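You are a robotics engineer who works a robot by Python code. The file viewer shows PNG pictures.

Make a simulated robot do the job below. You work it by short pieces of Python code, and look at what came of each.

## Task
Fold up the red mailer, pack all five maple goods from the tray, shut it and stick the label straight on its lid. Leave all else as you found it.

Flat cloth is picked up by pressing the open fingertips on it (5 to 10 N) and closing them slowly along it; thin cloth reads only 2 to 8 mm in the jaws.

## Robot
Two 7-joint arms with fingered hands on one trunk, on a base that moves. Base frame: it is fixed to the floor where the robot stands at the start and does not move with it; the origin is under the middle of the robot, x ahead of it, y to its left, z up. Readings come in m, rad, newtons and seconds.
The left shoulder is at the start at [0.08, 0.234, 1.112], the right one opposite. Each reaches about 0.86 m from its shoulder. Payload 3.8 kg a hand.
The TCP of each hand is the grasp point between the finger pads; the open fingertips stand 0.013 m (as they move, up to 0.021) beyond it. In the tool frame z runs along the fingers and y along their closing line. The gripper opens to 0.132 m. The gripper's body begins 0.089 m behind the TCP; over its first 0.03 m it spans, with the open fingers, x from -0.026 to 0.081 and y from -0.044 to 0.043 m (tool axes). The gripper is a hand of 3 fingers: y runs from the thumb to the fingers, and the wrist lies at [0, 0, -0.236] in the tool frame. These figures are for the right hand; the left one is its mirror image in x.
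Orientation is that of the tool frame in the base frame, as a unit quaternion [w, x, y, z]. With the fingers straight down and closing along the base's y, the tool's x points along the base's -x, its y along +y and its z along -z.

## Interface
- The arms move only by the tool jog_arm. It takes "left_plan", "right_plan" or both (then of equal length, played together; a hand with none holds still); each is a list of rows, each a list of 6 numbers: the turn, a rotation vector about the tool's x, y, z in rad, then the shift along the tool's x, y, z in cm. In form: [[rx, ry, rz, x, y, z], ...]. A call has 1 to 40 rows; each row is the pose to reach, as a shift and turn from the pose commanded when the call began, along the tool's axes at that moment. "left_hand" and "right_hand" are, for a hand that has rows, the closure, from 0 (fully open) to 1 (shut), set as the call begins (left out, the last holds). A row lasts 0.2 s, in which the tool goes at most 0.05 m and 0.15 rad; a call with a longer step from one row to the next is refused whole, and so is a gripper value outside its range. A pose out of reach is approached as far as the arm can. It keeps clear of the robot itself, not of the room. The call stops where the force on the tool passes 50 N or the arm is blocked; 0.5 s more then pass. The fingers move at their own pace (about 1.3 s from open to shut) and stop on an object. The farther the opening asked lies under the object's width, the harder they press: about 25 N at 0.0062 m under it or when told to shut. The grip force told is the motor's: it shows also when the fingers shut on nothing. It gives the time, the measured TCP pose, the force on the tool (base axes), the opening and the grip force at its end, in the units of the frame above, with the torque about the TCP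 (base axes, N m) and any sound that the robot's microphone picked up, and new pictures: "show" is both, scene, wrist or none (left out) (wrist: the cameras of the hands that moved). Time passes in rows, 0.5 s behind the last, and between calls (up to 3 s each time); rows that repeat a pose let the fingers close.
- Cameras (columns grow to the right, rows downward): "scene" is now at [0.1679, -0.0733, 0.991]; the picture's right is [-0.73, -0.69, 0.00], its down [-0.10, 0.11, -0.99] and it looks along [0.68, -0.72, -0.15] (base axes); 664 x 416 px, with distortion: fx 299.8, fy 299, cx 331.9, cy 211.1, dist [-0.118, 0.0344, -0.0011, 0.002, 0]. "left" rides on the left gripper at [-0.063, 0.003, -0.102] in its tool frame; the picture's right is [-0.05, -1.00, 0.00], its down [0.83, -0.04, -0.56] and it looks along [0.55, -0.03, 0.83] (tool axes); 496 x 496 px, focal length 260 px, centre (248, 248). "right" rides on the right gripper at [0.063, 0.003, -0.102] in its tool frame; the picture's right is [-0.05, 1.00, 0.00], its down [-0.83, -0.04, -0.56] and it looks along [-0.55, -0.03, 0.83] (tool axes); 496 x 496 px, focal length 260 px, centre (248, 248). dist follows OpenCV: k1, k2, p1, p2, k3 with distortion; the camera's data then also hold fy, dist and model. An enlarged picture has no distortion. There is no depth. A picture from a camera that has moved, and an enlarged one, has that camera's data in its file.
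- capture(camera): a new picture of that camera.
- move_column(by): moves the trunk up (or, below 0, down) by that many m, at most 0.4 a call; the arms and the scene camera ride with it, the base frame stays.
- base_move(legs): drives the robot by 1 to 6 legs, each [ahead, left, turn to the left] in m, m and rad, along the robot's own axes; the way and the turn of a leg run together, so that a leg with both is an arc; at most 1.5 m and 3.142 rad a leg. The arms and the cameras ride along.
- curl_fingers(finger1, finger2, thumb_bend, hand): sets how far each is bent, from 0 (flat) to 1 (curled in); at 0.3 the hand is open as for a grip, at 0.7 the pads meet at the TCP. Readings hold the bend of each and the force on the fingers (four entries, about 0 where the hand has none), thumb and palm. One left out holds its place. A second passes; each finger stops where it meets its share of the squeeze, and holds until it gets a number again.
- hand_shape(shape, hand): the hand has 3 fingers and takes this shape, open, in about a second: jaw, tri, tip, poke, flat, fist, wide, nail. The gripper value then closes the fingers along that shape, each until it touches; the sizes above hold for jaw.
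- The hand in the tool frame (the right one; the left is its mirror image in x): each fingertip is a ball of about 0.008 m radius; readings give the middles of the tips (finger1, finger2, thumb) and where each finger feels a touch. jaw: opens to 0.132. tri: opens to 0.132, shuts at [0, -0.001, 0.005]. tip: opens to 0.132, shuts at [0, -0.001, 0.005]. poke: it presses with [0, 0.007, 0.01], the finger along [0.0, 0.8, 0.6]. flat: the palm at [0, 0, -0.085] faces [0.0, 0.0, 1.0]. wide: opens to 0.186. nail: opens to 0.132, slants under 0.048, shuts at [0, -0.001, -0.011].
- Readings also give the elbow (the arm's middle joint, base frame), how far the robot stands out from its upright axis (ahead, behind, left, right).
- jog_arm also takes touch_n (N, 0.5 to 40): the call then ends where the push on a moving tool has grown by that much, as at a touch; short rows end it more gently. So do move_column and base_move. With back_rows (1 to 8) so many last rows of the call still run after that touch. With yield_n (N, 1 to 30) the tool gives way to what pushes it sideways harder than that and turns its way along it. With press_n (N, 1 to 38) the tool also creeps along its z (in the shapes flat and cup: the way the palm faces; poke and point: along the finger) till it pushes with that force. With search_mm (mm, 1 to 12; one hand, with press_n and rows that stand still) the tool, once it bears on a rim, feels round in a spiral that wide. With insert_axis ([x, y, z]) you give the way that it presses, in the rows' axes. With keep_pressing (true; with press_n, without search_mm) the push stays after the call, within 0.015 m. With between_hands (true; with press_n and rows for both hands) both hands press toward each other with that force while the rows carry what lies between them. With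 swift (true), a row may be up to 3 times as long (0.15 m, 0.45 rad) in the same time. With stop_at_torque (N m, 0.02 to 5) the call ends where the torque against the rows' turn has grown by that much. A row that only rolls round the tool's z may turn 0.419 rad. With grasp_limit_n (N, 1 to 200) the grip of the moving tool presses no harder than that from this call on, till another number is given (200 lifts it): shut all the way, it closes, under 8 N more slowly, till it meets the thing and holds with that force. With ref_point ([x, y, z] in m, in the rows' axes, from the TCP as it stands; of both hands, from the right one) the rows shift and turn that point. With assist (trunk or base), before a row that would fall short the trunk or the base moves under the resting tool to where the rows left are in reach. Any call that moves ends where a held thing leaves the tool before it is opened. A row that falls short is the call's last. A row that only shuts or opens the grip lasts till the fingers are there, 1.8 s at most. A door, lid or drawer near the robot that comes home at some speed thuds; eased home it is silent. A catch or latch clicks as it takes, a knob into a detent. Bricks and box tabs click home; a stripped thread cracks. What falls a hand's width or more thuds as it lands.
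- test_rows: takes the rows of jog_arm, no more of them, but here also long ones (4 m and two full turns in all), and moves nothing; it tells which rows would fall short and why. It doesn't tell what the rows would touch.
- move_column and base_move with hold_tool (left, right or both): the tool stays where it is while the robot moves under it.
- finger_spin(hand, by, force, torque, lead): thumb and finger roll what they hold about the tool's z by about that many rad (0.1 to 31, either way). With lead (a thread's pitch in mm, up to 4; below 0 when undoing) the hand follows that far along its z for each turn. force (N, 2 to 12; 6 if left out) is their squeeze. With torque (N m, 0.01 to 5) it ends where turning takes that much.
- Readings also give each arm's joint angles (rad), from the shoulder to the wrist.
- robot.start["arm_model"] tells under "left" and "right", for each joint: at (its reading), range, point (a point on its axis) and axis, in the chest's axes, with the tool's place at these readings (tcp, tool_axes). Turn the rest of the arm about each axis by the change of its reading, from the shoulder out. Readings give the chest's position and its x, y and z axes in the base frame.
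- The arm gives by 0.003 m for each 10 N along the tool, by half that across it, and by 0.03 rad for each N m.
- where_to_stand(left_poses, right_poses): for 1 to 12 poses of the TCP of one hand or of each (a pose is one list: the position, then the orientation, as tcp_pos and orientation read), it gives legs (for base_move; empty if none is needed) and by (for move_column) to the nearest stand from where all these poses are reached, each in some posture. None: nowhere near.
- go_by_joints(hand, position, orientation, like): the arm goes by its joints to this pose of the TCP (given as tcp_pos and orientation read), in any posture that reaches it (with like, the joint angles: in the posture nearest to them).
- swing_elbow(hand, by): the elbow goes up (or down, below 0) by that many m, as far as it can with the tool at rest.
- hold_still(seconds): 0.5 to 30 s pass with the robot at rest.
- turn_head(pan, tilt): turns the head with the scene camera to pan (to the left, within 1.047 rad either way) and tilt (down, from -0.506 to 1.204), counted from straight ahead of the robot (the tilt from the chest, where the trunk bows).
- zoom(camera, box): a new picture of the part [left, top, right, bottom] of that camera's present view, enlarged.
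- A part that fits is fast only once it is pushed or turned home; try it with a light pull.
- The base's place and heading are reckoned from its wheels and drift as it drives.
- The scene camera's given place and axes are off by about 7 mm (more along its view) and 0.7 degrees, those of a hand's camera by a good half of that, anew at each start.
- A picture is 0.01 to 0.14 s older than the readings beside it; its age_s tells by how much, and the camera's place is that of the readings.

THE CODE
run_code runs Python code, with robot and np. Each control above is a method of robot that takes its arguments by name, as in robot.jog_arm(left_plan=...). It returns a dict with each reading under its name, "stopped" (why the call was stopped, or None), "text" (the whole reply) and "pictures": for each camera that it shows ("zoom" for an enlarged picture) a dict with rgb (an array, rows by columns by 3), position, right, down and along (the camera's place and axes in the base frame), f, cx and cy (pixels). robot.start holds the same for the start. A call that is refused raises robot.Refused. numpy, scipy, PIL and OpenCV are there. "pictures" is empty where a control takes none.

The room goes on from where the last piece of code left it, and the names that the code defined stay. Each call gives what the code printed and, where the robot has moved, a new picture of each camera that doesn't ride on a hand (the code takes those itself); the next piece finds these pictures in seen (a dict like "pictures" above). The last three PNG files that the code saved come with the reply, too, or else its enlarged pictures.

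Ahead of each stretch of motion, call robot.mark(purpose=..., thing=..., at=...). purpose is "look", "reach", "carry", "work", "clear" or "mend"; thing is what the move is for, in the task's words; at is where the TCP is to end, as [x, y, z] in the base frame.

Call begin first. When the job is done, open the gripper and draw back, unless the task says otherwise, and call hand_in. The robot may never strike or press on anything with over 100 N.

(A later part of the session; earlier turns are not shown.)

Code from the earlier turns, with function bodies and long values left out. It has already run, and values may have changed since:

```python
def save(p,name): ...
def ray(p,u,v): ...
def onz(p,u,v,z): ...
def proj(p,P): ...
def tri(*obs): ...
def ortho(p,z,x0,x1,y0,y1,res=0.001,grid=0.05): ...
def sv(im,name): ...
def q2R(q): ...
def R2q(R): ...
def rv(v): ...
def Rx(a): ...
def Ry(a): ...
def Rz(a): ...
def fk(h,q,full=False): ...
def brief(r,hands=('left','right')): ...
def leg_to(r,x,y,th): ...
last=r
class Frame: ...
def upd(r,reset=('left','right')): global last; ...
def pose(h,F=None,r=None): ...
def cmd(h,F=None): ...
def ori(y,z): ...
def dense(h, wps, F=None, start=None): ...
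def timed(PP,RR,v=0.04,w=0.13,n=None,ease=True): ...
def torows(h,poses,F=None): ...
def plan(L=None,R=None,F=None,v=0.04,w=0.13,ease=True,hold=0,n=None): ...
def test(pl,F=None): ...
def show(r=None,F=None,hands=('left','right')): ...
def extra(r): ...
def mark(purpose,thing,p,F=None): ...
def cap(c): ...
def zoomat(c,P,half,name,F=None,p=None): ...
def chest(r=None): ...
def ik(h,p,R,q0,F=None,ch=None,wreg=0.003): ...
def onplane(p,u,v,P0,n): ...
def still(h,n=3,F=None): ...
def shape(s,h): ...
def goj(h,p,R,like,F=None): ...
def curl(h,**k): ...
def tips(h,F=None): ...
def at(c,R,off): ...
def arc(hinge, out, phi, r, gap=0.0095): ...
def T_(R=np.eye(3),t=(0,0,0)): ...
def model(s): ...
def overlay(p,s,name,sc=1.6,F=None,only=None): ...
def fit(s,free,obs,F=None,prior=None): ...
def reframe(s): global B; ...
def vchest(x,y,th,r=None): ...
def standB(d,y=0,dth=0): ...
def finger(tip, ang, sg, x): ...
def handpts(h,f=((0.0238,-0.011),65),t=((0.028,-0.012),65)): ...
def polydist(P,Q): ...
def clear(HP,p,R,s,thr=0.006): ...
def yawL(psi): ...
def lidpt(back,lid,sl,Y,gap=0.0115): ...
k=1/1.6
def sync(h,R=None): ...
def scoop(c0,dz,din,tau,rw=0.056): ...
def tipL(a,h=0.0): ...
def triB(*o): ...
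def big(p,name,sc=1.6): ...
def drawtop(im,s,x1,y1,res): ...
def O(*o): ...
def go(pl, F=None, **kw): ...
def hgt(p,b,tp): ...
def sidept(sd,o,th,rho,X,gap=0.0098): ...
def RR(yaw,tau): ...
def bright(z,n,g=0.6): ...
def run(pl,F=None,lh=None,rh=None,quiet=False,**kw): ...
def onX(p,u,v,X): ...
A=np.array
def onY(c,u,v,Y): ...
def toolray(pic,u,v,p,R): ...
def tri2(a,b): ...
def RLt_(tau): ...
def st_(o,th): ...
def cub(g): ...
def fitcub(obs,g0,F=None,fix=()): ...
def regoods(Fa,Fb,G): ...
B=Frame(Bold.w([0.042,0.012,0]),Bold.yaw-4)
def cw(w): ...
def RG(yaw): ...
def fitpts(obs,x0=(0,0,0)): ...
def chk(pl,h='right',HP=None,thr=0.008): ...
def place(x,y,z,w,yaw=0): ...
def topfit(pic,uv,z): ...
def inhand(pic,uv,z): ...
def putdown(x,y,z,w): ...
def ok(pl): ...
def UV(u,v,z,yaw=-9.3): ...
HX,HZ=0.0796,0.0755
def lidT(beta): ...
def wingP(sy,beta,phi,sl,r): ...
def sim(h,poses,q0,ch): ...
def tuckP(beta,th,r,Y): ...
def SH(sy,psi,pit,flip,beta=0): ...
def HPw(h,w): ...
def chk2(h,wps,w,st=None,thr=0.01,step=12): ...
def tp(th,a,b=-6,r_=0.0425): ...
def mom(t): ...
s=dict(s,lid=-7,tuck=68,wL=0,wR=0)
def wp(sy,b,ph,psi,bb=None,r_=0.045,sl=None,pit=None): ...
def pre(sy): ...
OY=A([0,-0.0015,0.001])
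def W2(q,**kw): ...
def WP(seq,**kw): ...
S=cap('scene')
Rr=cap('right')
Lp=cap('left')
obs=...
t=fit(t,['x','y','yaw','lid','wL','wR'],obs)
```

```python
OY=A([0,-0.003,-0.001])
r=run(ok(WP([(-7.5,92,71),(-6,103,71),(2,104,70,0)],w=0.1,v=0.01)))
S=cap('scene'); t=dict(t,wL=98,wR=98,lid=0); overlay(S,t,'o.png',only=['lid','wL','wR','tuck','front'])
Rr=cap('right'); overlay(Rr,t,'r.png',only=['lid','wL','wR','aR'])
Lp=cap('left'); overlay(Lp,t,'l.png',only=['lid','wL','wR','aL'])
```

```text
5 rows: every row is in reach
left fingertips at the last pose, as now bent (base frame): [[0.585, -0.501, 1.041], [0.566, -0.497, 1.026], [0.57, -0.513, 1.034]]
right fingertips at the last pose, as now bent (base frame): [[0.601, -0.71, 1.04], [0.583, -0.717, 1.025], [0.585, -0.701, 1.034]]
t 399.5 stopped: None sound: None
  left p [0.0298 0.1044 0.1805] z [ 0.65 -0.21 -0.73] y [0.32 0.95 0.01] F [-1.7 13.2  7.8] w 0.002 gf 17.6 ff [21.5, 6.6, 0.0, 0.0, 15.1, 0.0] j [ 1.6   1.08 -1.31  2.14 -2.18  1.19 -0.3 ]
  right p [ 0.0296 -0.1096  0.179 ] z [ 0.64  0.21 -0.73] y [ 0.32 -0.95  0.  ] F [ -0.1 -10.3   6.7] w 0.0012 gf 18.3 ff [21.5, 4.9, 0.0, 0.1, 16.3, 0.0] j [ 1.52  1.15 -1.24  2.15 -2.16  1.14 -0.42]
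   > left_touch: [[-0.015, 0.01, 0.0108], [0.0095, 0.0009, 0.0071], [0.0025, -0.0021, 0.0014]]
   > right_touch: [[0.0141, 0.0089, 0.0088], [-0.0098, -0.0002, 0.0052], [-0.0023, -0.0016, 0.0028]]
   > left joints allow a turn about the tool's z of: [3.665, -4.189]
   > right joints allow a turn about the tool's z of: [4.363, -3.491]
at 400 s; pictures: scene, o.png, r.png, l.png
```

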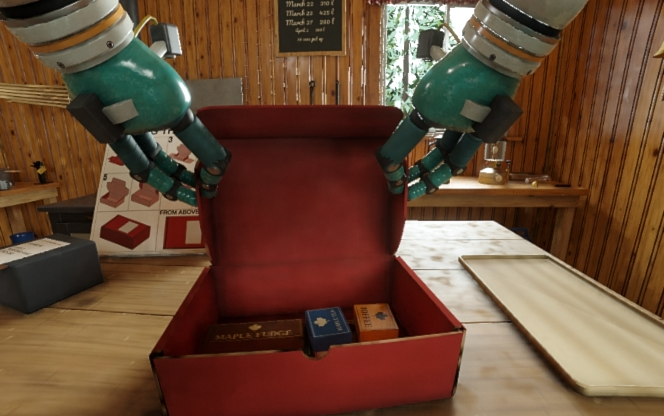

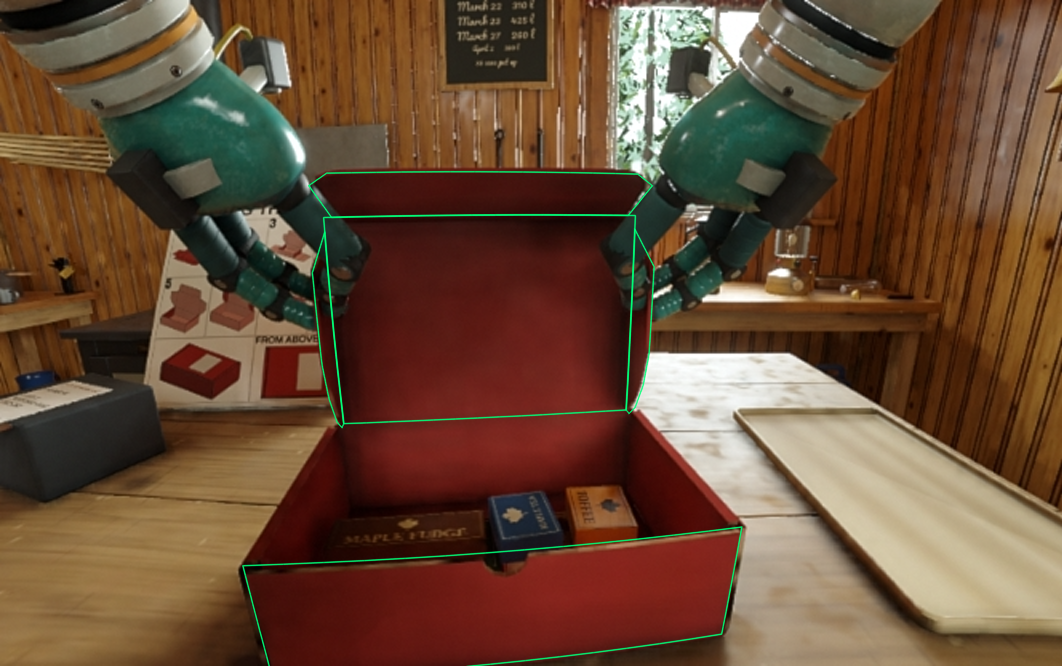

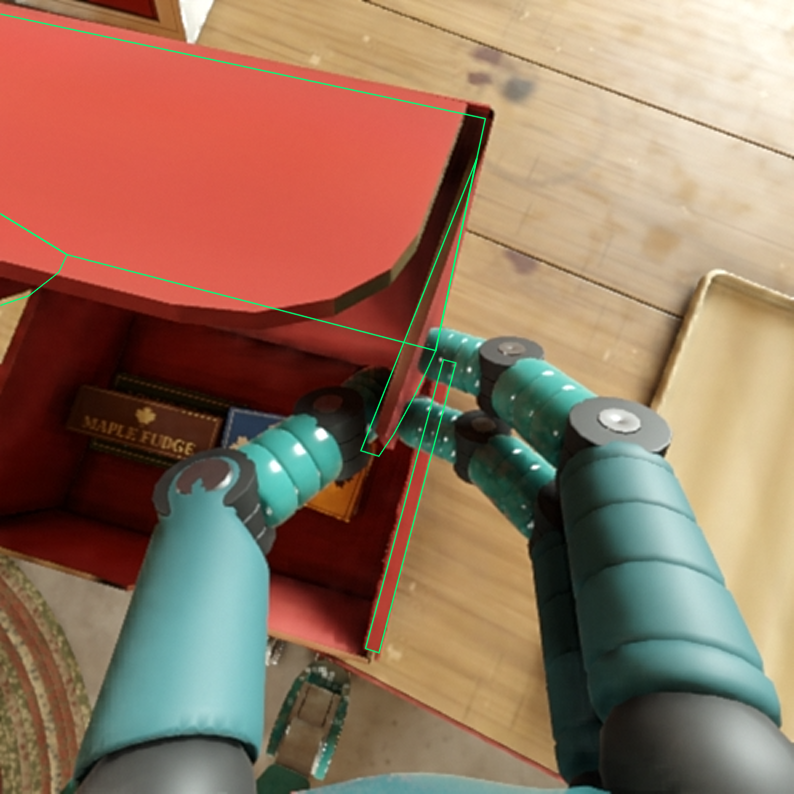

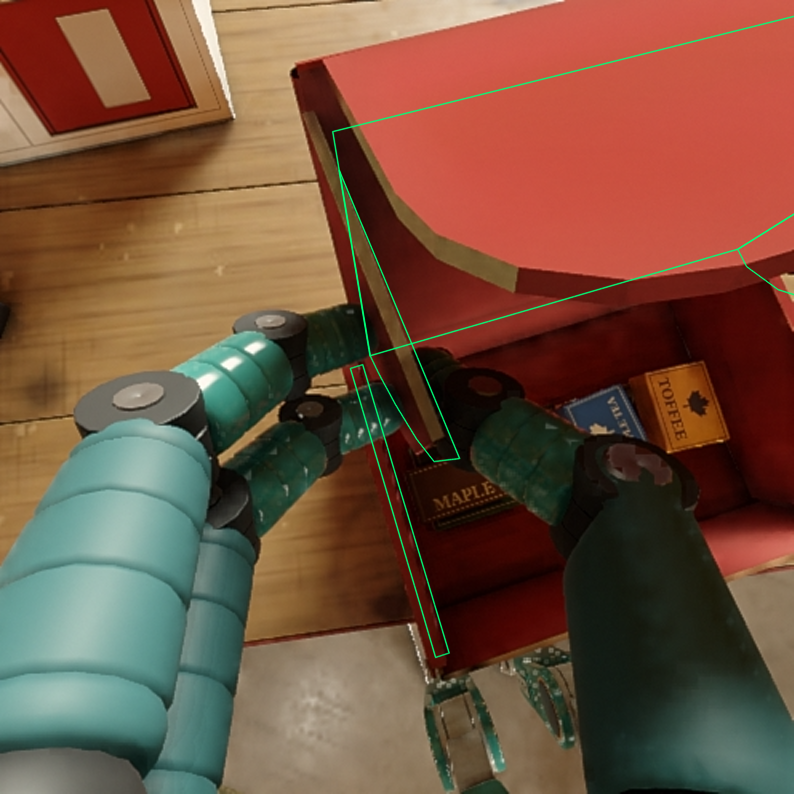

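```python
def moms(t):
    tot=0; Fs=0
    for h,sy in (('left',1),('right',-1)):
        F=B.R.T@A(last[h+'_ft_force']); Tq=B.R.T@A(last[h+'_torque']); p,R=pose(h); M=model(t)['lid']; c0=M[0 if sy>0 else 1]; c1=M[3 if sy>0 else 2]
        ax=(c1-c0)/np.linalg.norm(c1-c0); Mm=Tq+np.cross(p-c0,F); print(h,F.round(1),Tq.round(2),'M wing',round(Mm@ax,3),'M hinge',Mm[1].round(3),'cmd-p',(cmd(h)[0]-p).round(4)); tot+=Mm[1]; Fs=Fs+F
    print('hinge total',round(tot,3),'F',Fs.round(1))
moms(t)
z1=zoomat('scene',A([0.06,0.11,0.085]),40,'z1.png'); z2=zoomat('scene',A([0.06,-0.117,0.085]),40,'z2.png')
```

```text
left [-1.7 13.2  7.8] [ 0.04 -0.17  0.47] M wing -0.06 M hinge -0.051 cmd-p [-0.0002 -0.0058 -0.0042]
right [ -0.1 -10.3   6.7] [ 0.02 -0.2  -0.44] M wing -0.0 M hinge 0.069 cmd-p [ 0.      0.005  -0.0027]
hinge total 0.018 F [-1.8  2.8 14.5]
at 400 s; pictures: z1.png, z2.png
```

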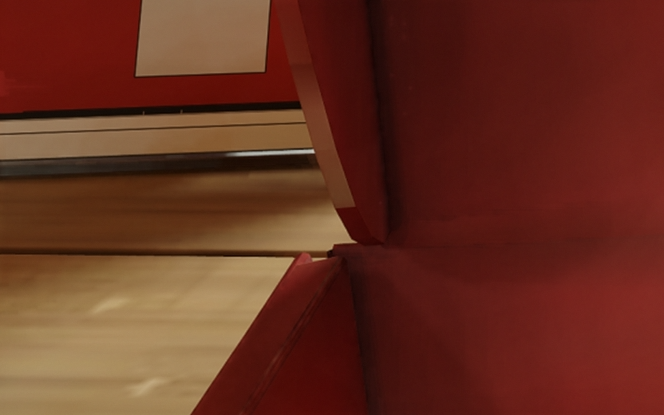

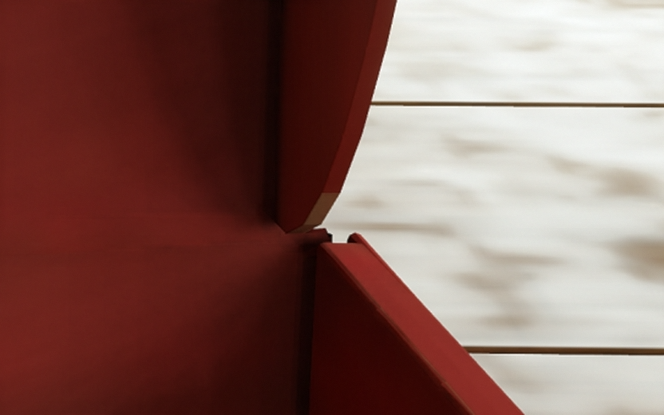

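```python
OY=A([-0.004,-0.003,-0.001])
for tail in ([(12,98,72,8),(26,96,70,12),(42,95,66,14)],[(12,98,72,8),(26,96,68,14),(42,95,62,19)]):
    pl=WP(tail,w=0.1,v=0.012); test(pl)
    for q in tail:
        st=dict(s,x=-0.004,y=-0.003,lid=q[0]+0.5,wL=q[1],wR=q[1]); print(q,clear(HPw('right',0.003),*W2(q)[1],st,0.015))
```

```text
8 rows: every row is in reach
left fingertips at the last pose, as now bent (base frame): [[0.528, -0.494, 0.989], [0.511, -0.495, 0.97], [0.513, -0.51, 0.979]]
right fingertips at the last pose, as now bent (base frame): [[0.545, -0.723, 0.988], [0.529, -0.726, 0.969], [0.529, -0.711, 0.978]]
(12, 98, 72, 8) f11-wR:12 f1tip-wR:-4 f2tip-wR:4 th1-wR:8 thtip-wR:1
(26, 96, 70, 12) f11-wR:11 f1tip-wR:-4 f2tip-wR:5 th1-wR:9 thtip-wR:1
(42, 95, 66, 14) f11-wR:11 f1tip-wR:-4 f2tip-wR:5 th1-wR:8 thtip-wR:1 th0-tuck:4
8 rows: left hand would fall short: row 7, 8 (row 7: joint 5 at its end (1 is at the shoulder); short by 0.004 m and 0.017 rad; another posture of the arm reaches the last pose; with assist the robot looks for a place from which the rows are in reach)
left fingertips at the last pose, as now bent (base frame): [[0.527, -0.495, 0.991], [0.513, -0.494, 0.97], [0.512, -0.51, 0.979]]
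right fingertips at the last pose, as now bent (base frame): [[0.544, -0.722, 0.99], [0.53, -0.726, 0.969], [0.528, -0.712, 0.978]]
(12, 98, 72, 8) f11-wR:12 f1tip-wR:-4 f2tip-wR:4 th1-wR:8 thtip-wR:1
(26, 96, 68, 14) f11-wR:11 f1tip-wR:-4 f2tip-wR:5 th1-wR:8 thtip-wR:1
(42, 95, 62, 19) f11-wR:10 f1tip-wR:-5 f2tip-wR:5 th1-wR:6 thtip-wR:1 th0-tuck:12
at 400 s; pictures: scene
```

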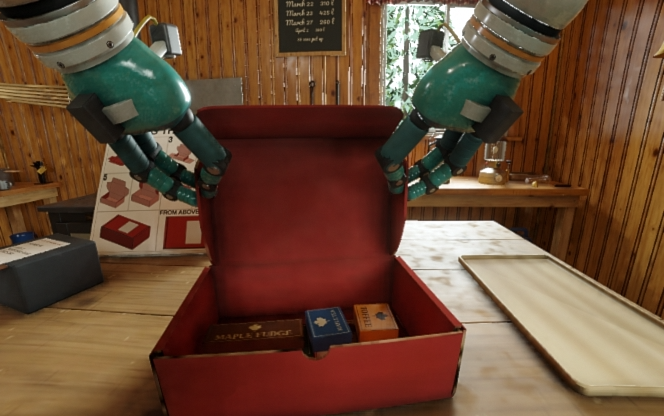

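```python
mark('work','red mailer lid',W2((42,95,66,14))[1][0])
r=run(ok(WP([(6,100,72,4),(14,98,72,9),(26,97,70,12)],w=0.1,v=0.01)),grasp_limit_n=9)
S=cap('scene'); t=dict(t,wL=94,wR=94,lid=22); overlay(S,t,'o.png',only=['lid','wL','wR','tuck','front'])
Rr=cap('right'); overlay(Rr,t,'r.png',only=['lid','wL','wR','aR'])
Lp=cap('left'); overlay(Lp,t,'l.png',only=['lid','wL','wR','aL'])
moms(t)
```

```text
7 rows: every row is in reach
left fingertips at the last pose, as now bent (base frame): [[0.544, -0.494, 1.015], [0.527, -0.496, 0.996], [0.529, -0.511, 1.005]]
right fingertips at the last pose, as now bent (base frame): [[0.561, -0.722, 1.014], [0.544, -0.723, 0.995], [0.545, -0.708, 1.004]]
t 401.3 stopped: None sound: None
  left p [-0.0117  0.1071  0.1521] z [ 0.78 -0.21 -0.58] y [0.32 0.95 0.08] F [-2.4  5.3  6.8] w 0.0018 gf 9.1 ff [11.7, 1.1, 0.0, 0.0, 7.1, 0.1] j [ 1.47  1.07 -1.4   2.4  -2.66  1.33 -0.05]
  right p [-0.0124 -0.111   0.1488] z [ 0.78  0.22 -0.59] y [ 0.32 -0.95  0.07] F [-2.4 -6.7  3.9] w 0.0005 gf 9.0 ff [13.1, 0.5, 0.0, 0.0, 7.8, 0.1] j [ 1.35  1.18 -1.3   2.4  -2.65  1.22 -0.17]
   > left_touch: [[-0.0138, 0.0082, 0.008], [0.0092, -0.0008, 0.0072], [0.0014, -0.0031, 0.0013]]
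   > right_touch: [[0.0126, 0.0072, 0.0065], [-0.0089, 0.0, 0.0053], [-0.002, -0.0025, 0.0022]]
   > left joints allow a turn about the tool's z of: [3.84, -3.84]
   > right joints allow a turn about the tool's z of: [4.189, -3.491]
left [-2.4  5.3  6.8] [-0.06 -0.11  0.19] M wing -0.05 M hinge 0.256 cmd-p [-0.0002 -0.003  -0.0046]
right [-2.4 -6.7  3.9] [ 0.09 -0.11 -0.19] M wing 0.136 M hinge 0.042 cmd-p [ 0.0006  0.001  -0.0013]
hinge total 0.298 F [-4.8 -1.4 10.7]
at 401 s; pictures: scene, o.png, r.png, l.png
```

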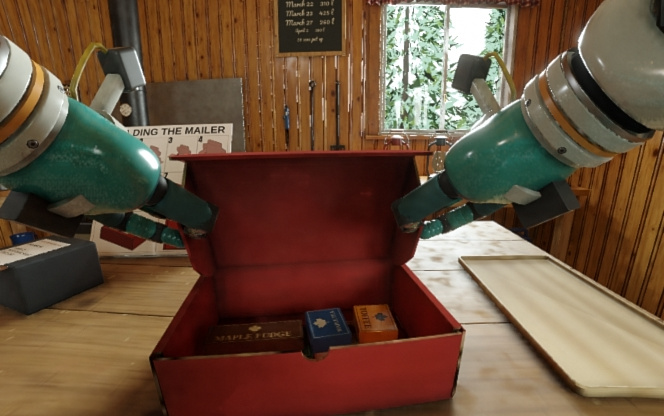

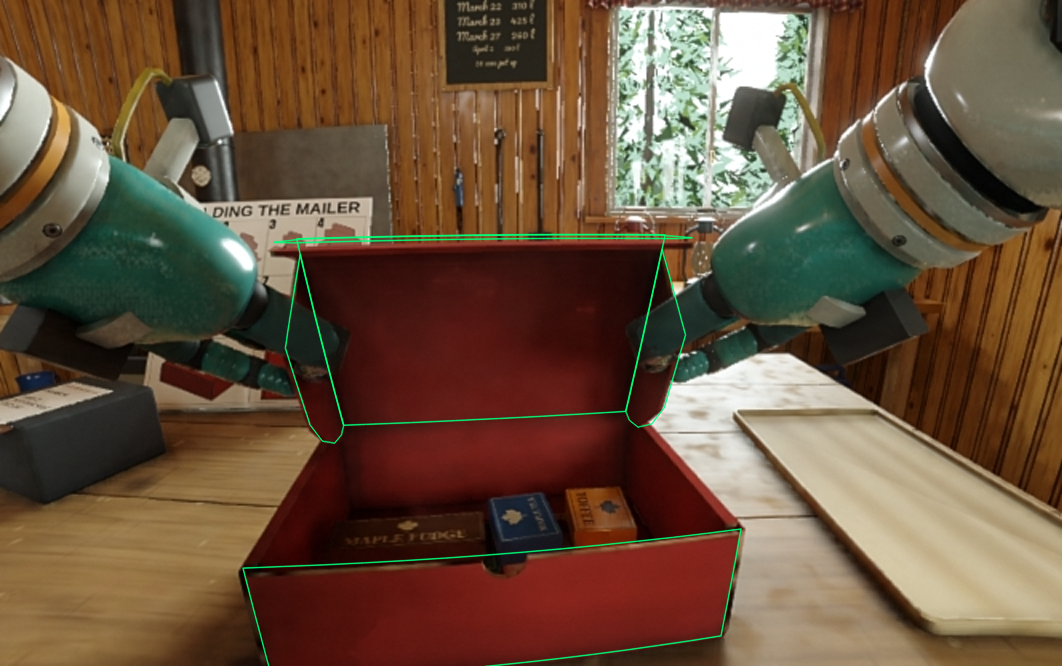

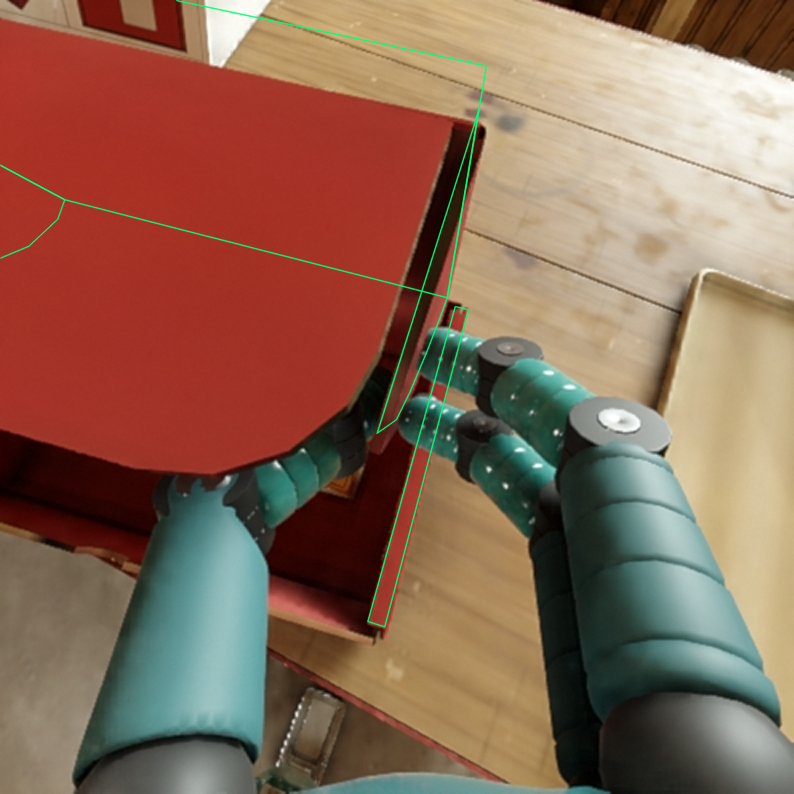

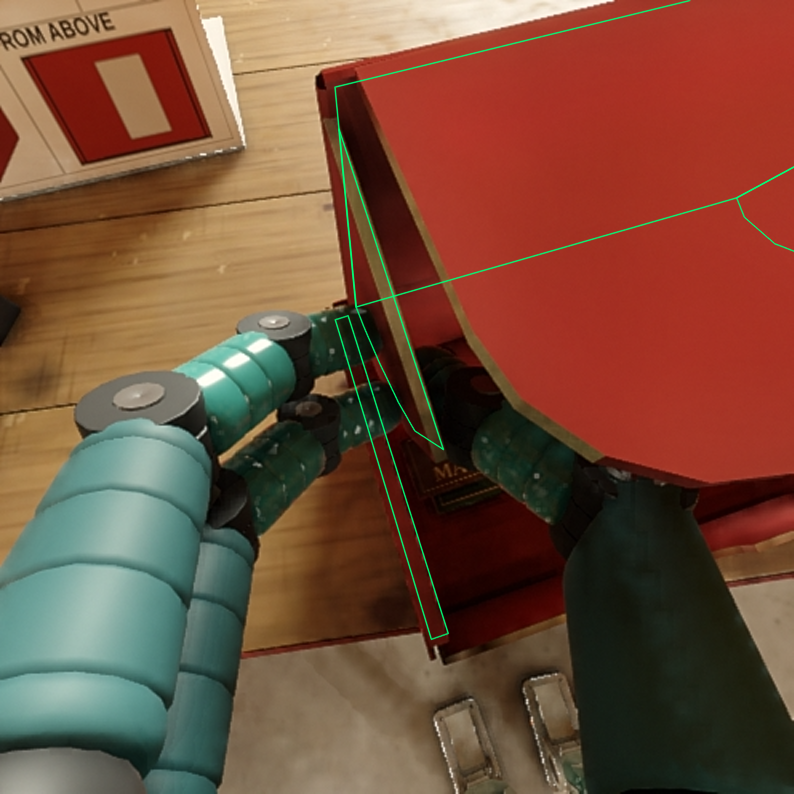

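```python
OY=A([-0.006,-0.003,-0.001])
r=run(ok(WP([(34,96,68,13),(42,95,65,14)],w=0.1,v=0.008)))
S=cap('scene'); t=dict(t,wL=93,wR=93,lid=41); overlay(S,t,'o.png',only=['lid','wL','wR','tuck','front'])
Rr=cap('right'); overlay(Rr,t,'r.png',only=['lid','wL','wR','aR'])
Lp=cap('left'); overlay(Lp,t,'l.png',only=['lid','wL','wR','aL'])
moms(t)
```

```text
6 rows: every row is in reach
left fingertips at the last pose, as now bent (base frame): [[0.525, -0.495, 0.99], [0.511, -0.494, 0.97], [0.511, -0.511, 0.978]]
right fingertips at the last pose, as now bent (base frame): [[0.543, -0.723, 0.989], [0.527, -0.727, 0.97], [0.526, -0.711, 0.978]]
t 403.0 stopped: None sound: None
  left p [-0.0309  0.1082  0.1247] z [ 0.78 -0.27 -0.56] y [0.39 0.91 0.1 ] F [-1.9  7.6  4.8] w 0.0014 gf 8.9 ff [14.5, 0.6, 0.1, 0.0, 7.1, 0.0] j [ 1.38  1.09 -1.46  2.45 -2.83  1.29 -0.08]
  right p [-0.0311 -0.113   0.1219] z [ 0.78  0.27 -0.57] y [ 0.39 -0.92  0.1 ] F [-1.  -6.3  2.6] w 0.0016 gf 8.8 ff [14.2, 0.1, 0.0, 0.0, 7.5, 0.0] j [ 1.26  1.2  -1.34  2.45 -2.8   1.16 -0.2 ]
   > left_touch: [[-0.0156, 0.0088, 0.0098], [0.0091, -0.001, 0.0075], [0.002, -0.0031, 0.0021]]
   > right_touch: [[0.0141, 0.0089, 0.0075], -, [-0.0017, -0.0024, 0.0019]]
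   > left joints allow a turn about the tool's z of: [3.142, -3.84]
   > right joints allow a turn about the tool's z of: [4.363, -2.967]
left [-1.9  7.6  4.8] [-0.15 -0.16  0.28] M wing -0.021 M hinge 0.224 cmd-p [ 0.0009 -0.0024 -0.0033]
right [-1.  -6.3  2.6] [ 0.13 -0.17 -0.3 ] M wing -0.011 M hinge 0.051 cmd-p [ 0.001   0.0012 -0.0005]
hinge total 0.275 F [-2.9  1.2  7.4]
at 403 s; pictures: scene, o.png, r.png, l.png
```

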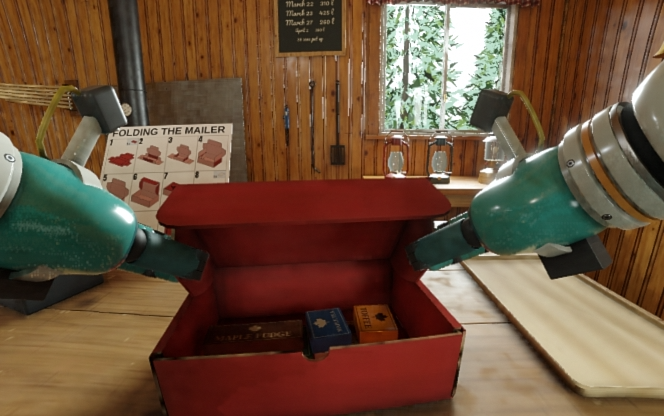

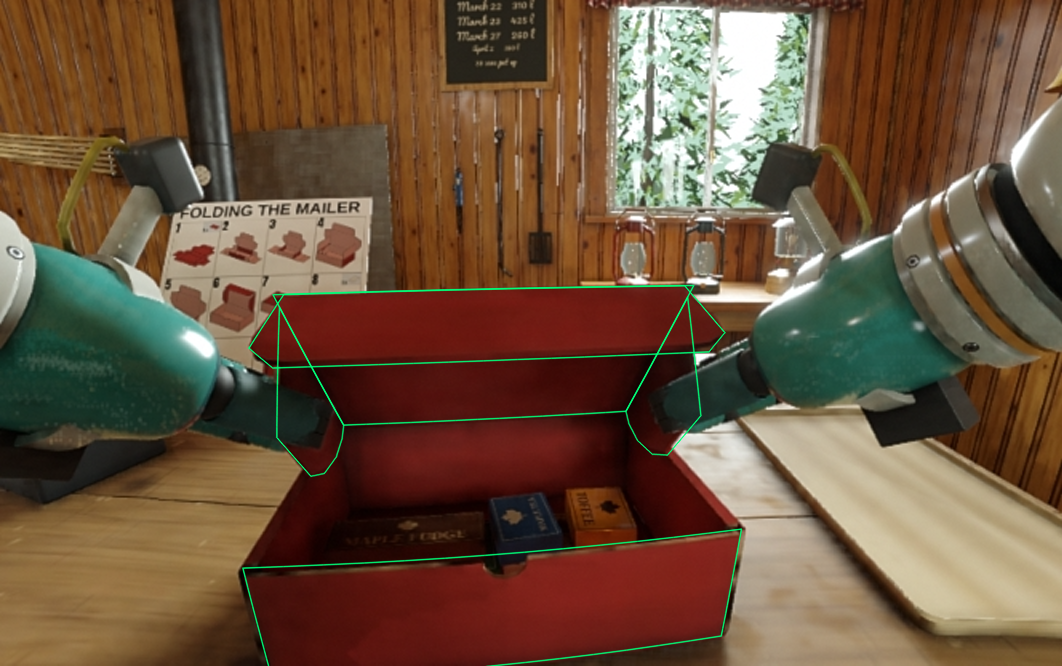

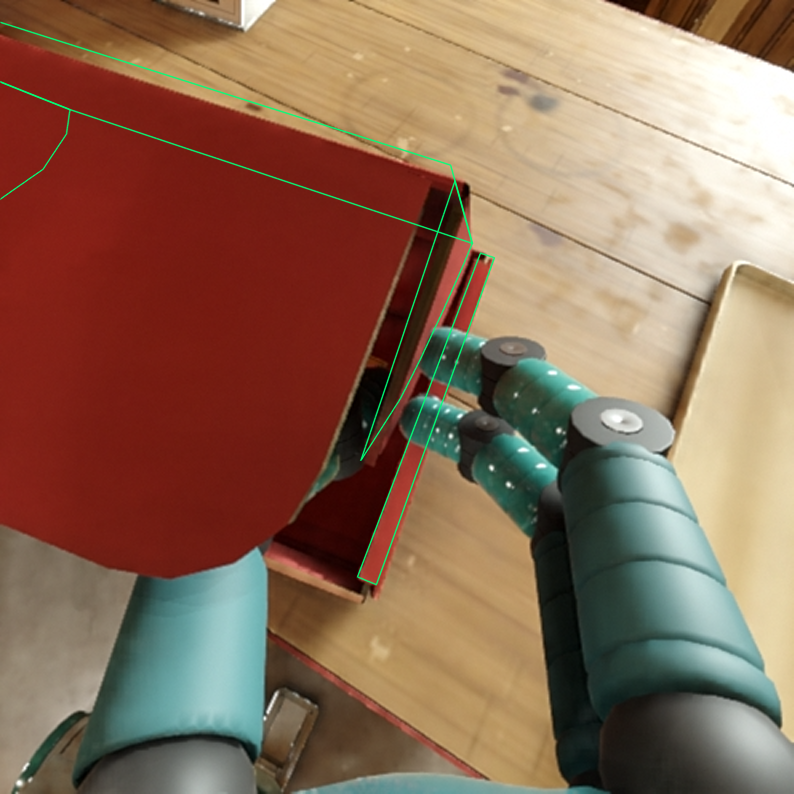

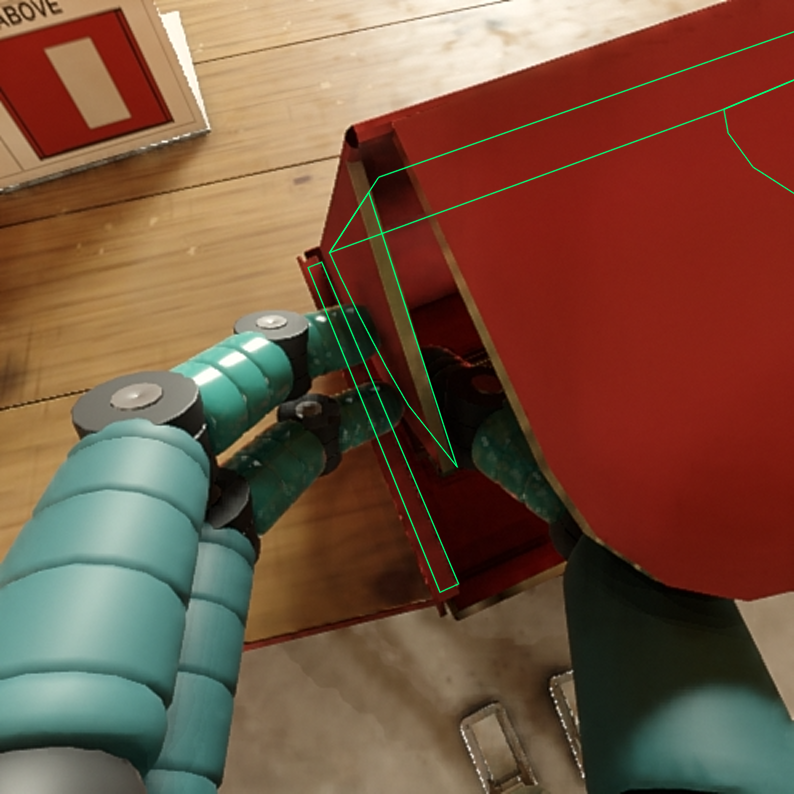

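```python
st=dict(t,lid=41.5,wL=90,wR=90,tuck=68)
BX=A([t['x'],-0.003,0])
def straddle(b,th,sl=0.11,r_=0.045,Y=0.0,pit=90,gapF=0.0,gapT=0.0):
    H=A([HX,Y,HZ])+BX
    Fp=H+Ry(-b)@A([0.0096+gapF,0,sl]); c=H+Ry(-b)@A([0,0,0.154]); Tp=c+Ry(-b-th)@A([0.0096+gapT,0,r_])
    d=Fp-Tp; D=np.linalg.norm(d); a=np.degrees(np.arctan2(d[2],d[0])); R=SH(-1,0,pit,0,a)
    return (Fp+Tp)/2-0.0045*R[:,2],R,D-0.017,a
for b,th in ((41,68),(50,68),(58,70),(61,88),(63,107),(68,108)):
    P,R,w,a=straddle(b,th); print(b,th,P.round(4),round(w,4),round(a,1),*sim('right',[(P,R)],A([1.6,0.6,-1.26,1.47,-1.58,1.56,-1.98]),None)[0], clear(HPw('right',w),P,R,dict(st,lid=b+0.5,tuck=th),0.012))
```

```text
41 68 [-0.0347 -0.003   0.1798] 0.0675 -14.6 [ 1.98  0.56 -1.63  1.24 -0.94  1.56 -2.16] 0.0 0.0 [-0.16 -0.24  0.44] f1tip-lid:1 f2tip-lid:1 thtip-tuck:2
50 68 [-0.0498 -0.003   0.1622] 0.0675 -5.6 [ 1.93  0.64 -1.54  1.51 -1.16  1.45 -1.95] 0.0 0.0 [-0.16 -0.27  0.44] f1tip-lid:1 f2tip-lid:1 thtip-tuck:2
58 70 [-0.0604 -0.003   0.1439] 0.0669 3.4 [ 1.89  0.69 -1.5   1.73 -1.37  1.38 -1.76] 0.0 0.0 [-0.16 -0.29  0.43] f1tip-lid:1 f2tip-lid:1 thtip-tuck:2
61 88 [-0.0601 -0.003   0.1312] 0.0604 15.5 [ 1.87  0.71 -1.51  1.92 -1.65  1.34 -1.54] 0.0 0.0 [-0.16 -0.29  0.42] f1tip-lid:1 f2tip-lid:1 thtip-tuck:2
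63 107 [-0.0562 -0.003   0.1224] 0.0514 27.2 [ 1.87  0.69 -1.57  2.06 -1.92  1.35 -1.32] 0.0 0.0 [-0.16 -0.29  0.42] f1tip-lid:1 f2tip-lid:1 thtip-tuck:2
68 108 [-0.0594 -0.003   0.1111] 0.0509 32.7 [ 1.88  0.67 -1.63  2.13 -2.06  1.37 -1.19] 0.0 0.0 [-0.16 -0.28  0.42] thtip-front:5 f1tip-lid:1 f2tip-lid:1 thtip-tuck:2
at 403 s; pictures: none, as the robot has not moved
```

```python
p,R=cmd('right')
P0,R0,w0,_=straddle(41,68,gapF=0.02,gapT=0.02)
P0,R0,w0,_=straddle(41,68); Ptop=P0-0.025*R0[:,2]
w1=[(p+[-0.025,-0.003,0.0],R),(p+[-0.047,-0.018,0.0],SH(-1,58,48,0,14)),(p+[-0.055,-0.06,0.015],SH(-1,45,50,0,12))]
w2=[(A([-0.07,-0.175,0.20]),SH(-1,28,58,0,5)),(A([-0.045,-0.11,0.235]),SH(-1,10,72,0,-6)),(A([-0.032,-0.03,0.222]),SH(-1,0,86,0,-13)),(Ptop,R0)]
chk2('right',w1+w2,0.03,st,thr=0.008,step=8)
pl=plan(R=w1+w2); test(pl)
# distance to left hand
pL,RL=pose('left'); QL=A([pL+RL@q for _,q,_ in HPw('left',0.003)]); rL=A([x[2] for x in HPw('left',0.003)])
QR=A([P0+R0@q for _,q,_ in HPw('right',0.068)]); rR=A([x[2] for x in HPw('right',0.068)])
print((np.linalg.norm(QL[:,None]-QR[None],axis=2)-rL[:,None]-rR[None]).min())
```

```text
near [-0.03  -0.112  0.121] f1tip-wR:4 th0-tuck:6
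   near [-0.038 -0.112  0.121] f1tip-wR:4
   near [-0.045 -0.113  0.121] f1tip-wR:5
   near [-0.052 -0.114  0.121] f1tip-wR:6
   near [-0.058 -0.116  0.121] f1tip-wR:7
15 rows: right hand would fall short: row 2, 3 (row 2: joint 4 at its end (1 is at the shoulder); short by 0.029 m and 0.105 rad; another posture of the arm reaches the last pose; with assist the robot looks for a place from which the rows are in reach)
right fingertips at the last pose, as now bent (base frame): [[0.531, -0.598, 1.055], [0.527, -0.622, 1.057], [0.512, -0.611, 1.062]]
0.06996078175067477
at 403 s; pictures: scene
```

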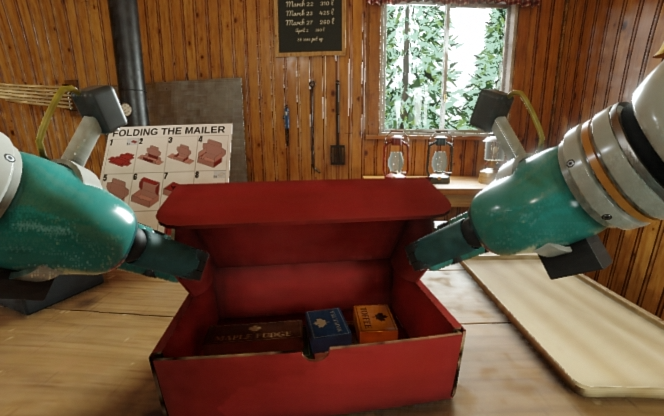

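```python
w1=[(p+[-0.006,-0.003,-0.002],SH(-1,55,47,0,14)),(p+[-0.017,-0.012,-0.003],SH(-1,38,46,0,14)),(p+[-0.022,-0.06,0.008],SH(-1,25,48,0,12))]
w2=[(A([-0.05,-0.185,0.19]),SH(-1,15,56,0,4)),(A([-0.04,-0.12,0.235]),SH(-1,5,72,0,-6)),(A([-0.032,-0.03,0.222]),SH(-1,0,86,0,-13)),(Ptop,R0)]
chk2('right',w1+w2,0.066,st,thr=0.008,step=8)
pl=plan(R=w1+w2); test(pl)
```

```text
near [-0.03  -0.112  0.121] th0-tuck:6
   near [-0.031 -0.112  0.121] th0-tuck:8
15 rows: every row is in reach
right fingertips at the last pose, as now bent (base frame): [[0.531, -0.598, 1.055], [0.527, -0.622, 1.057], [0.512, -0.611, 1.062]]
at 403 s; pictures: scene
```

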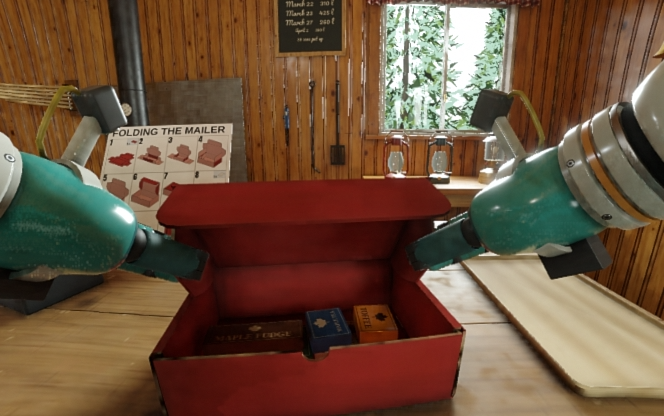

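```python
pl_,Rl_=cmd('left')
mark('clear','red mailer lid wings',p+[-0.022,-0.06,0.008])
r=run(plan(L=[(pl_+[0,0.003,0.001],Rl_)],R=[(p,R)]),rh=cw(0.0675))
mark('reach','red mailer lid',Ptop)
r=run(ok(plan(R=w1+w2)),grasp_limit_n=200)
S=cap('scene'); overlay(S,st,'o.png',only=['lid','wL','wR','tuck','front'])
Rr=cap('right'); overlay(Rr,st,'r.png',only=['lid','tuck','front','aR','aL'])
show(hands=('left',))
```

```text
t 404.4 stopped: None sound: None
  left p [-0.0301  0.11    0.124 ] z [ 0.78 -0.28 -0.56] y [0.4  0.91 0.11] F [0.2 3.2 3. ] w 0.0009 gf 8.7 ff [9.6, 0.8, 0.1, 0.1, 7.4, 0.0] j [ 1.38  1.11 -1.45  2.45 -2.82  1.27 -0.09]
  right p [-0.0317 -0.1118  0.1186] z [ 0.77  0.28 -0.57] y [ 0.4  -0.91  0.1 ] F [-0.4 -0.4  0.1] w 0.0672 gf 0.0 ff [0.0, 0.0, 0.1, 0.0, 0.1, 0.1] j [ 1.25  1.21 -1.34  2.45 -2.8   1.13 -0.21]
   > left_touch: [[-0.0129, 0.0057, 0.0074], [0.0101, -0.0014, 0.0072], [0.0023, -0.0031, 0.0021]]
   > left joints allow a turn about the tool's z of: [3.142, -4.014]
   > right joints allow a turn about the tool's z of: [4.363, -2.967]
15 rows: every row is in reach
right fingertips at the last pose, as now bent (base frame): [[0.561, -0.596, 1.048], [0.56, -0.62, 1.049], [0.48, -0.613, 1.071]]
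t 409.0 stopped: None sound: None
  right p [-0.0278 -0.0024  0.2039] z [-0.25  0.01 -0.97] y [ 0.97 -0.   -0.25] F [-0.3 -0.7 -0.2] w 0.0671 gf 0.1 ff [0.0, 0.0, 0.0, 0.0, 0.1, 0.0] j [ 2.11  0.54 -1.8   1.18 -0.77  1.53 -2.26]
   > left_touch: [[-0.0126, 0.005, 0.007], [0.0097, -0.002, 0.0067], [0.0018, -0.005, 0.0025]]
   > right joints allow a turn about the tool's z of: [5.585, -0.873]
t 409.0 stopped: None sound: None
  left p [-0.0304  0.1102  0.1208] z [ 0.77 -0.28 -0.57] y [0.4  0.91 0.11] F [0.4 1.5 2.5] w 0.0019 gf 9.1 ff [9.7, 0.9, 0.0, 0.0, 9.1, 0.0] j [ 1.4   1.11 -1.48  2.45 -2.82  1.26 -0.07]
at 409 s; pictures: scene, o.png, r.png
```

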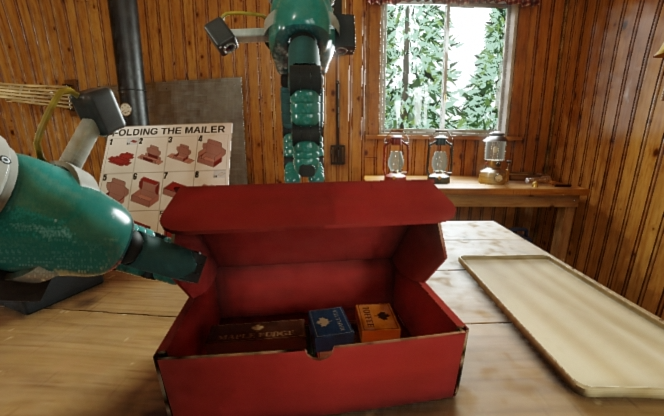

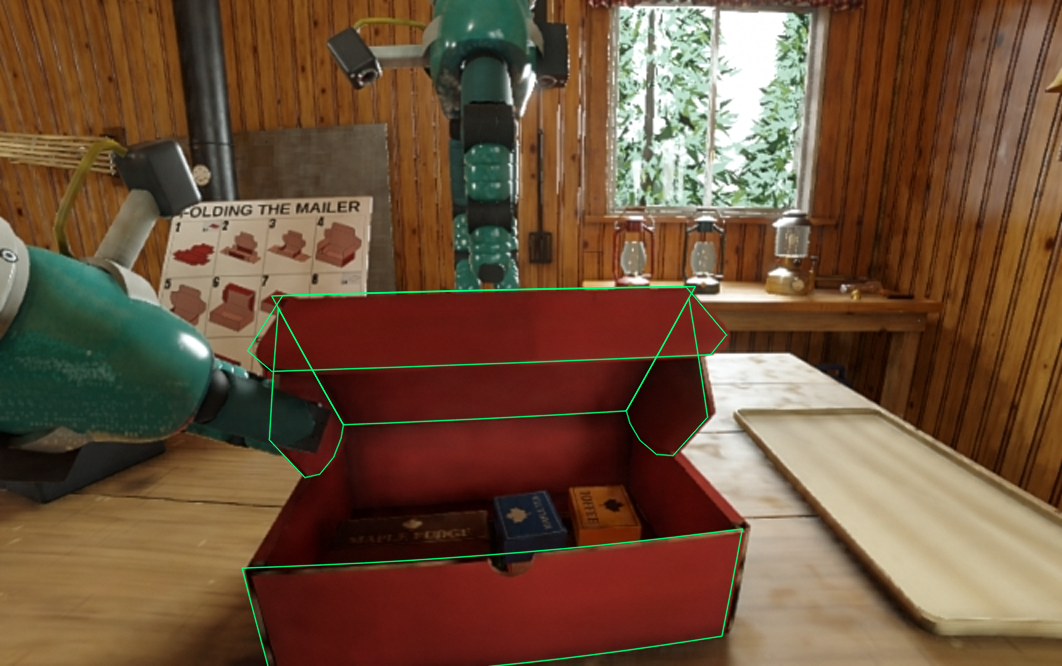

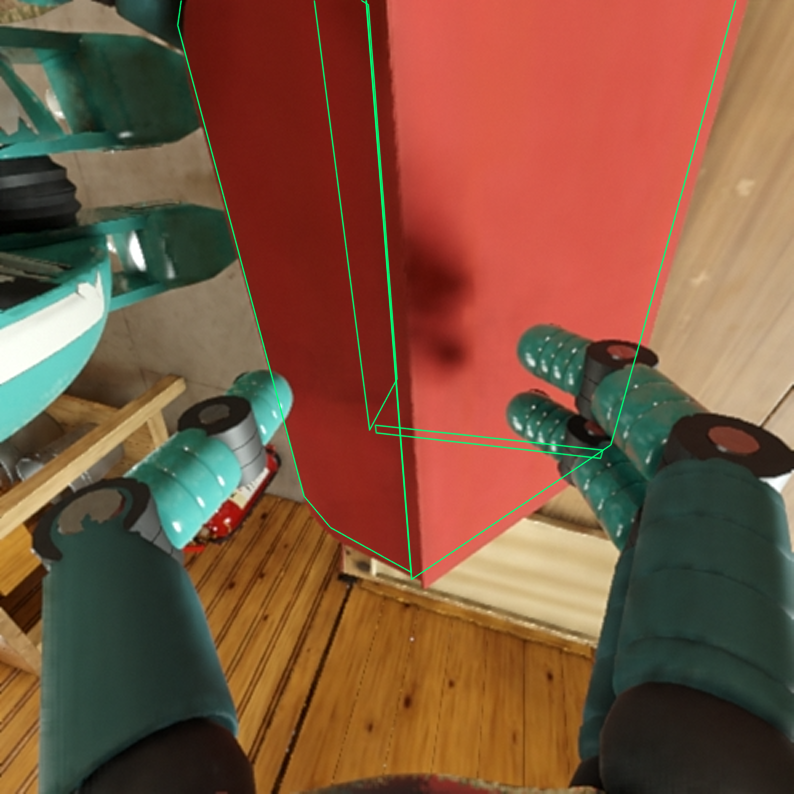

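```python
BX=A([-0.0097,-0.007,0]); st=dict(st,y=-0.007)
def SD(b,th,**kw): return straddle(b,th,gapF=0.001,gapT=0.001,**kw)
P0,R0,w0,_=SD(42,68)
mark('reach','red mailer lid',P0)
r=run(ok(plan(R=[(P0,R0)],v=0.012)))
p,R=cmd('left')
m=A([1,-1,1.])
wl=[(p+m*[-0.006,-0.001,-0.002],SH(1,55,47,0,14)),(p+m*[-0.017,-0.010,-0.003],SH(1,38,46,0,14)),(p+m*[-0.022,-0.06,0.008],SH(1,28,46,0,12)),(A([-0.05,0.22,0.15]),SH(1,25,42,0,12))]
chk2('left',wl,0.06,st,thr=0.006,step=8); test(plan(L=wl))
```

```text
4 rows: every row is in reach
right fingertips at the last pose, as now bent (base frame): [[0.552, -0.6, 1.024], [0.553, -0.624, 1.024], [0.471, -0.618, 1.045]]
t 410.1 stopped: None sound: None
  right p [-0.0355 -0.0059  0.1785] z [-0.23  0.   -0.97] y [ 0.97 -0.01 -0.23] F [ 1.  -0.3  3. ] w 0.0673 gf 0.1 ff [0.6, 2.8, 0.0, 0.0, 0.0, 0.0] j [ 2.09  0.57 -1.81  1.28 -0.81  1.44 -2.21]
   > left_touch: [[-0.0138, 0.006, 0.0071], [0.0086, -0.0017, 0.0055], [0.0025, -0.0043, 0.0016]]
   > right_touch: [[0.0109, 0.037, 0.0111], [-0.0149, 0.0423, 0.0131], -]
   > right joints allow a turn about the tool's z of: [5.585, -0.873]
8 rows: every row is in reach
left fingertips at the last pose, as now bent (base frame): [[0.495, -0.395, 1.019], [0.486, -0.383, 1.0], [0.476, -0.397, 1.006]]
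at 410 s; pictures: scene
```

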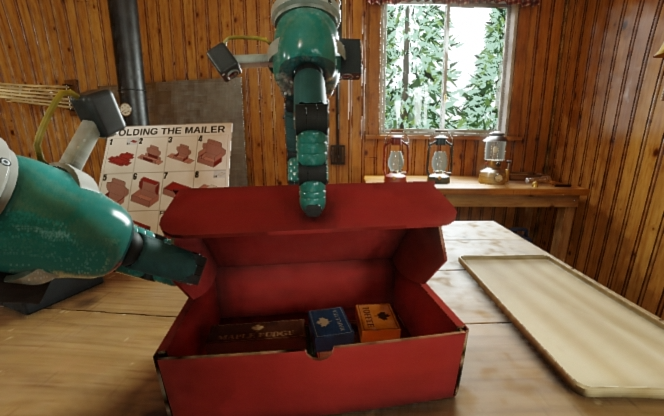

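```python
wl[-1]=(A([-0.05,0.23,0.14]),SH(1,20,30,0,12))
mark('clear','red mailer lid wings',wl[-1][0])
r=run(plan(L=[(p,R)]),lh=cw(0.06),grasp_limit_n=200)
r=run(ok(plan(L=wl)))
mark('work','red mailer lid',SD(58,70)[0])
r=run(ok(plan(R=[SD(50,68)[:2],SD(58,69)[:2]],v=0.012,w=0.08)))
st=dict(st,lid=58,tuck=69)
S=cap('scene'); overlay(S,st,'o.png',only=['lid','wL','wR','tuck','front'])
Rr=cap('right'); overlay(Rr,st,'r.png',only=['lid','tuck','front','aR','aL'])
Lp=cap('left'); overlay(Lp,st,'l.png',only=['lid','tuck','front','wL','aL'])
```

```text
t 412.1 stopped: None sound: None
  left p [-0.0298  0.1094  0.1216] z [ 0.77 -0.28 -0.57] y [0.41 0.91 0.11] F [-0.6  0.1 -0.3] w 0.0594 gf 0.0 ff [0.1, 0.0, 0.0, 0.0, 0.1, 0.0] j [ 1.4   1.11 -1.48  2.45 -2.82  1.26 -0.08]
   > right_touch: [[0.011, 0.0376, 0.0127], [-0.0145, 0.0399, 0.0128], -]
   > left joints allow a turn about the tool's z of: [3.142, -4.014]
9 rows: every row is in reach
left fingertips at the last pose, as now bent (base frame): [[0.518, -0.374, 1.017], [0.517, -0.363, 0.996], [0.448, -0.399, 0.991]]
t 414.6 stopped: None sound: None
  left p [-0.052   0.2295  0.1398] z [ 0.4  -0.81 -0.43] y [0.92 0.34 0.2 ] F [-1.3 -1.1  0.4] w 0.0595 gf 0.1 ff [0.0, 0.1, 0.1, 0.0, 0.0, 0.0] j [ 2.06  1.57 -2.54  2.07 -2.44 -0.48 -1.11]
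   > right_touch: [-, [-0.0126, 0.0364, 0.0119], -]
   > left joints allow a turn about the tool's z of: [2.269, -4.014]
5 rows: every row is in reach
right fingertips at the last pose, as now bent (base frame): [[0.531, -0.602, 1.002], [0.531, -0.626, 1.002], [0.447, -0.62, 0.999]]
t 416.1 stopped: None sound: None
  right p [-0.0608 -0.0083  0.1434] z [ 0.05  0.   -1.  ] y [ 1.   -0.    0.05] F [0.2 0.4 2.3] w 0.0679 gf 0.1 ff [0.1, 0.8, 0.0, 0.1, 0.9, 0.0] j [ 2.22  0.66 -1.93  1.74 -1.06  1.04 -1.89]
   > right_touch: [-, [-0.0114, 0.0379, 0.0118], [-0.0006, -0.039, 0.0111]]
   > right joints allow a turn about the tool's z of: [5.411, -1.222]
at 416 s; pictures: scene, o.png, r.png, l.png
```

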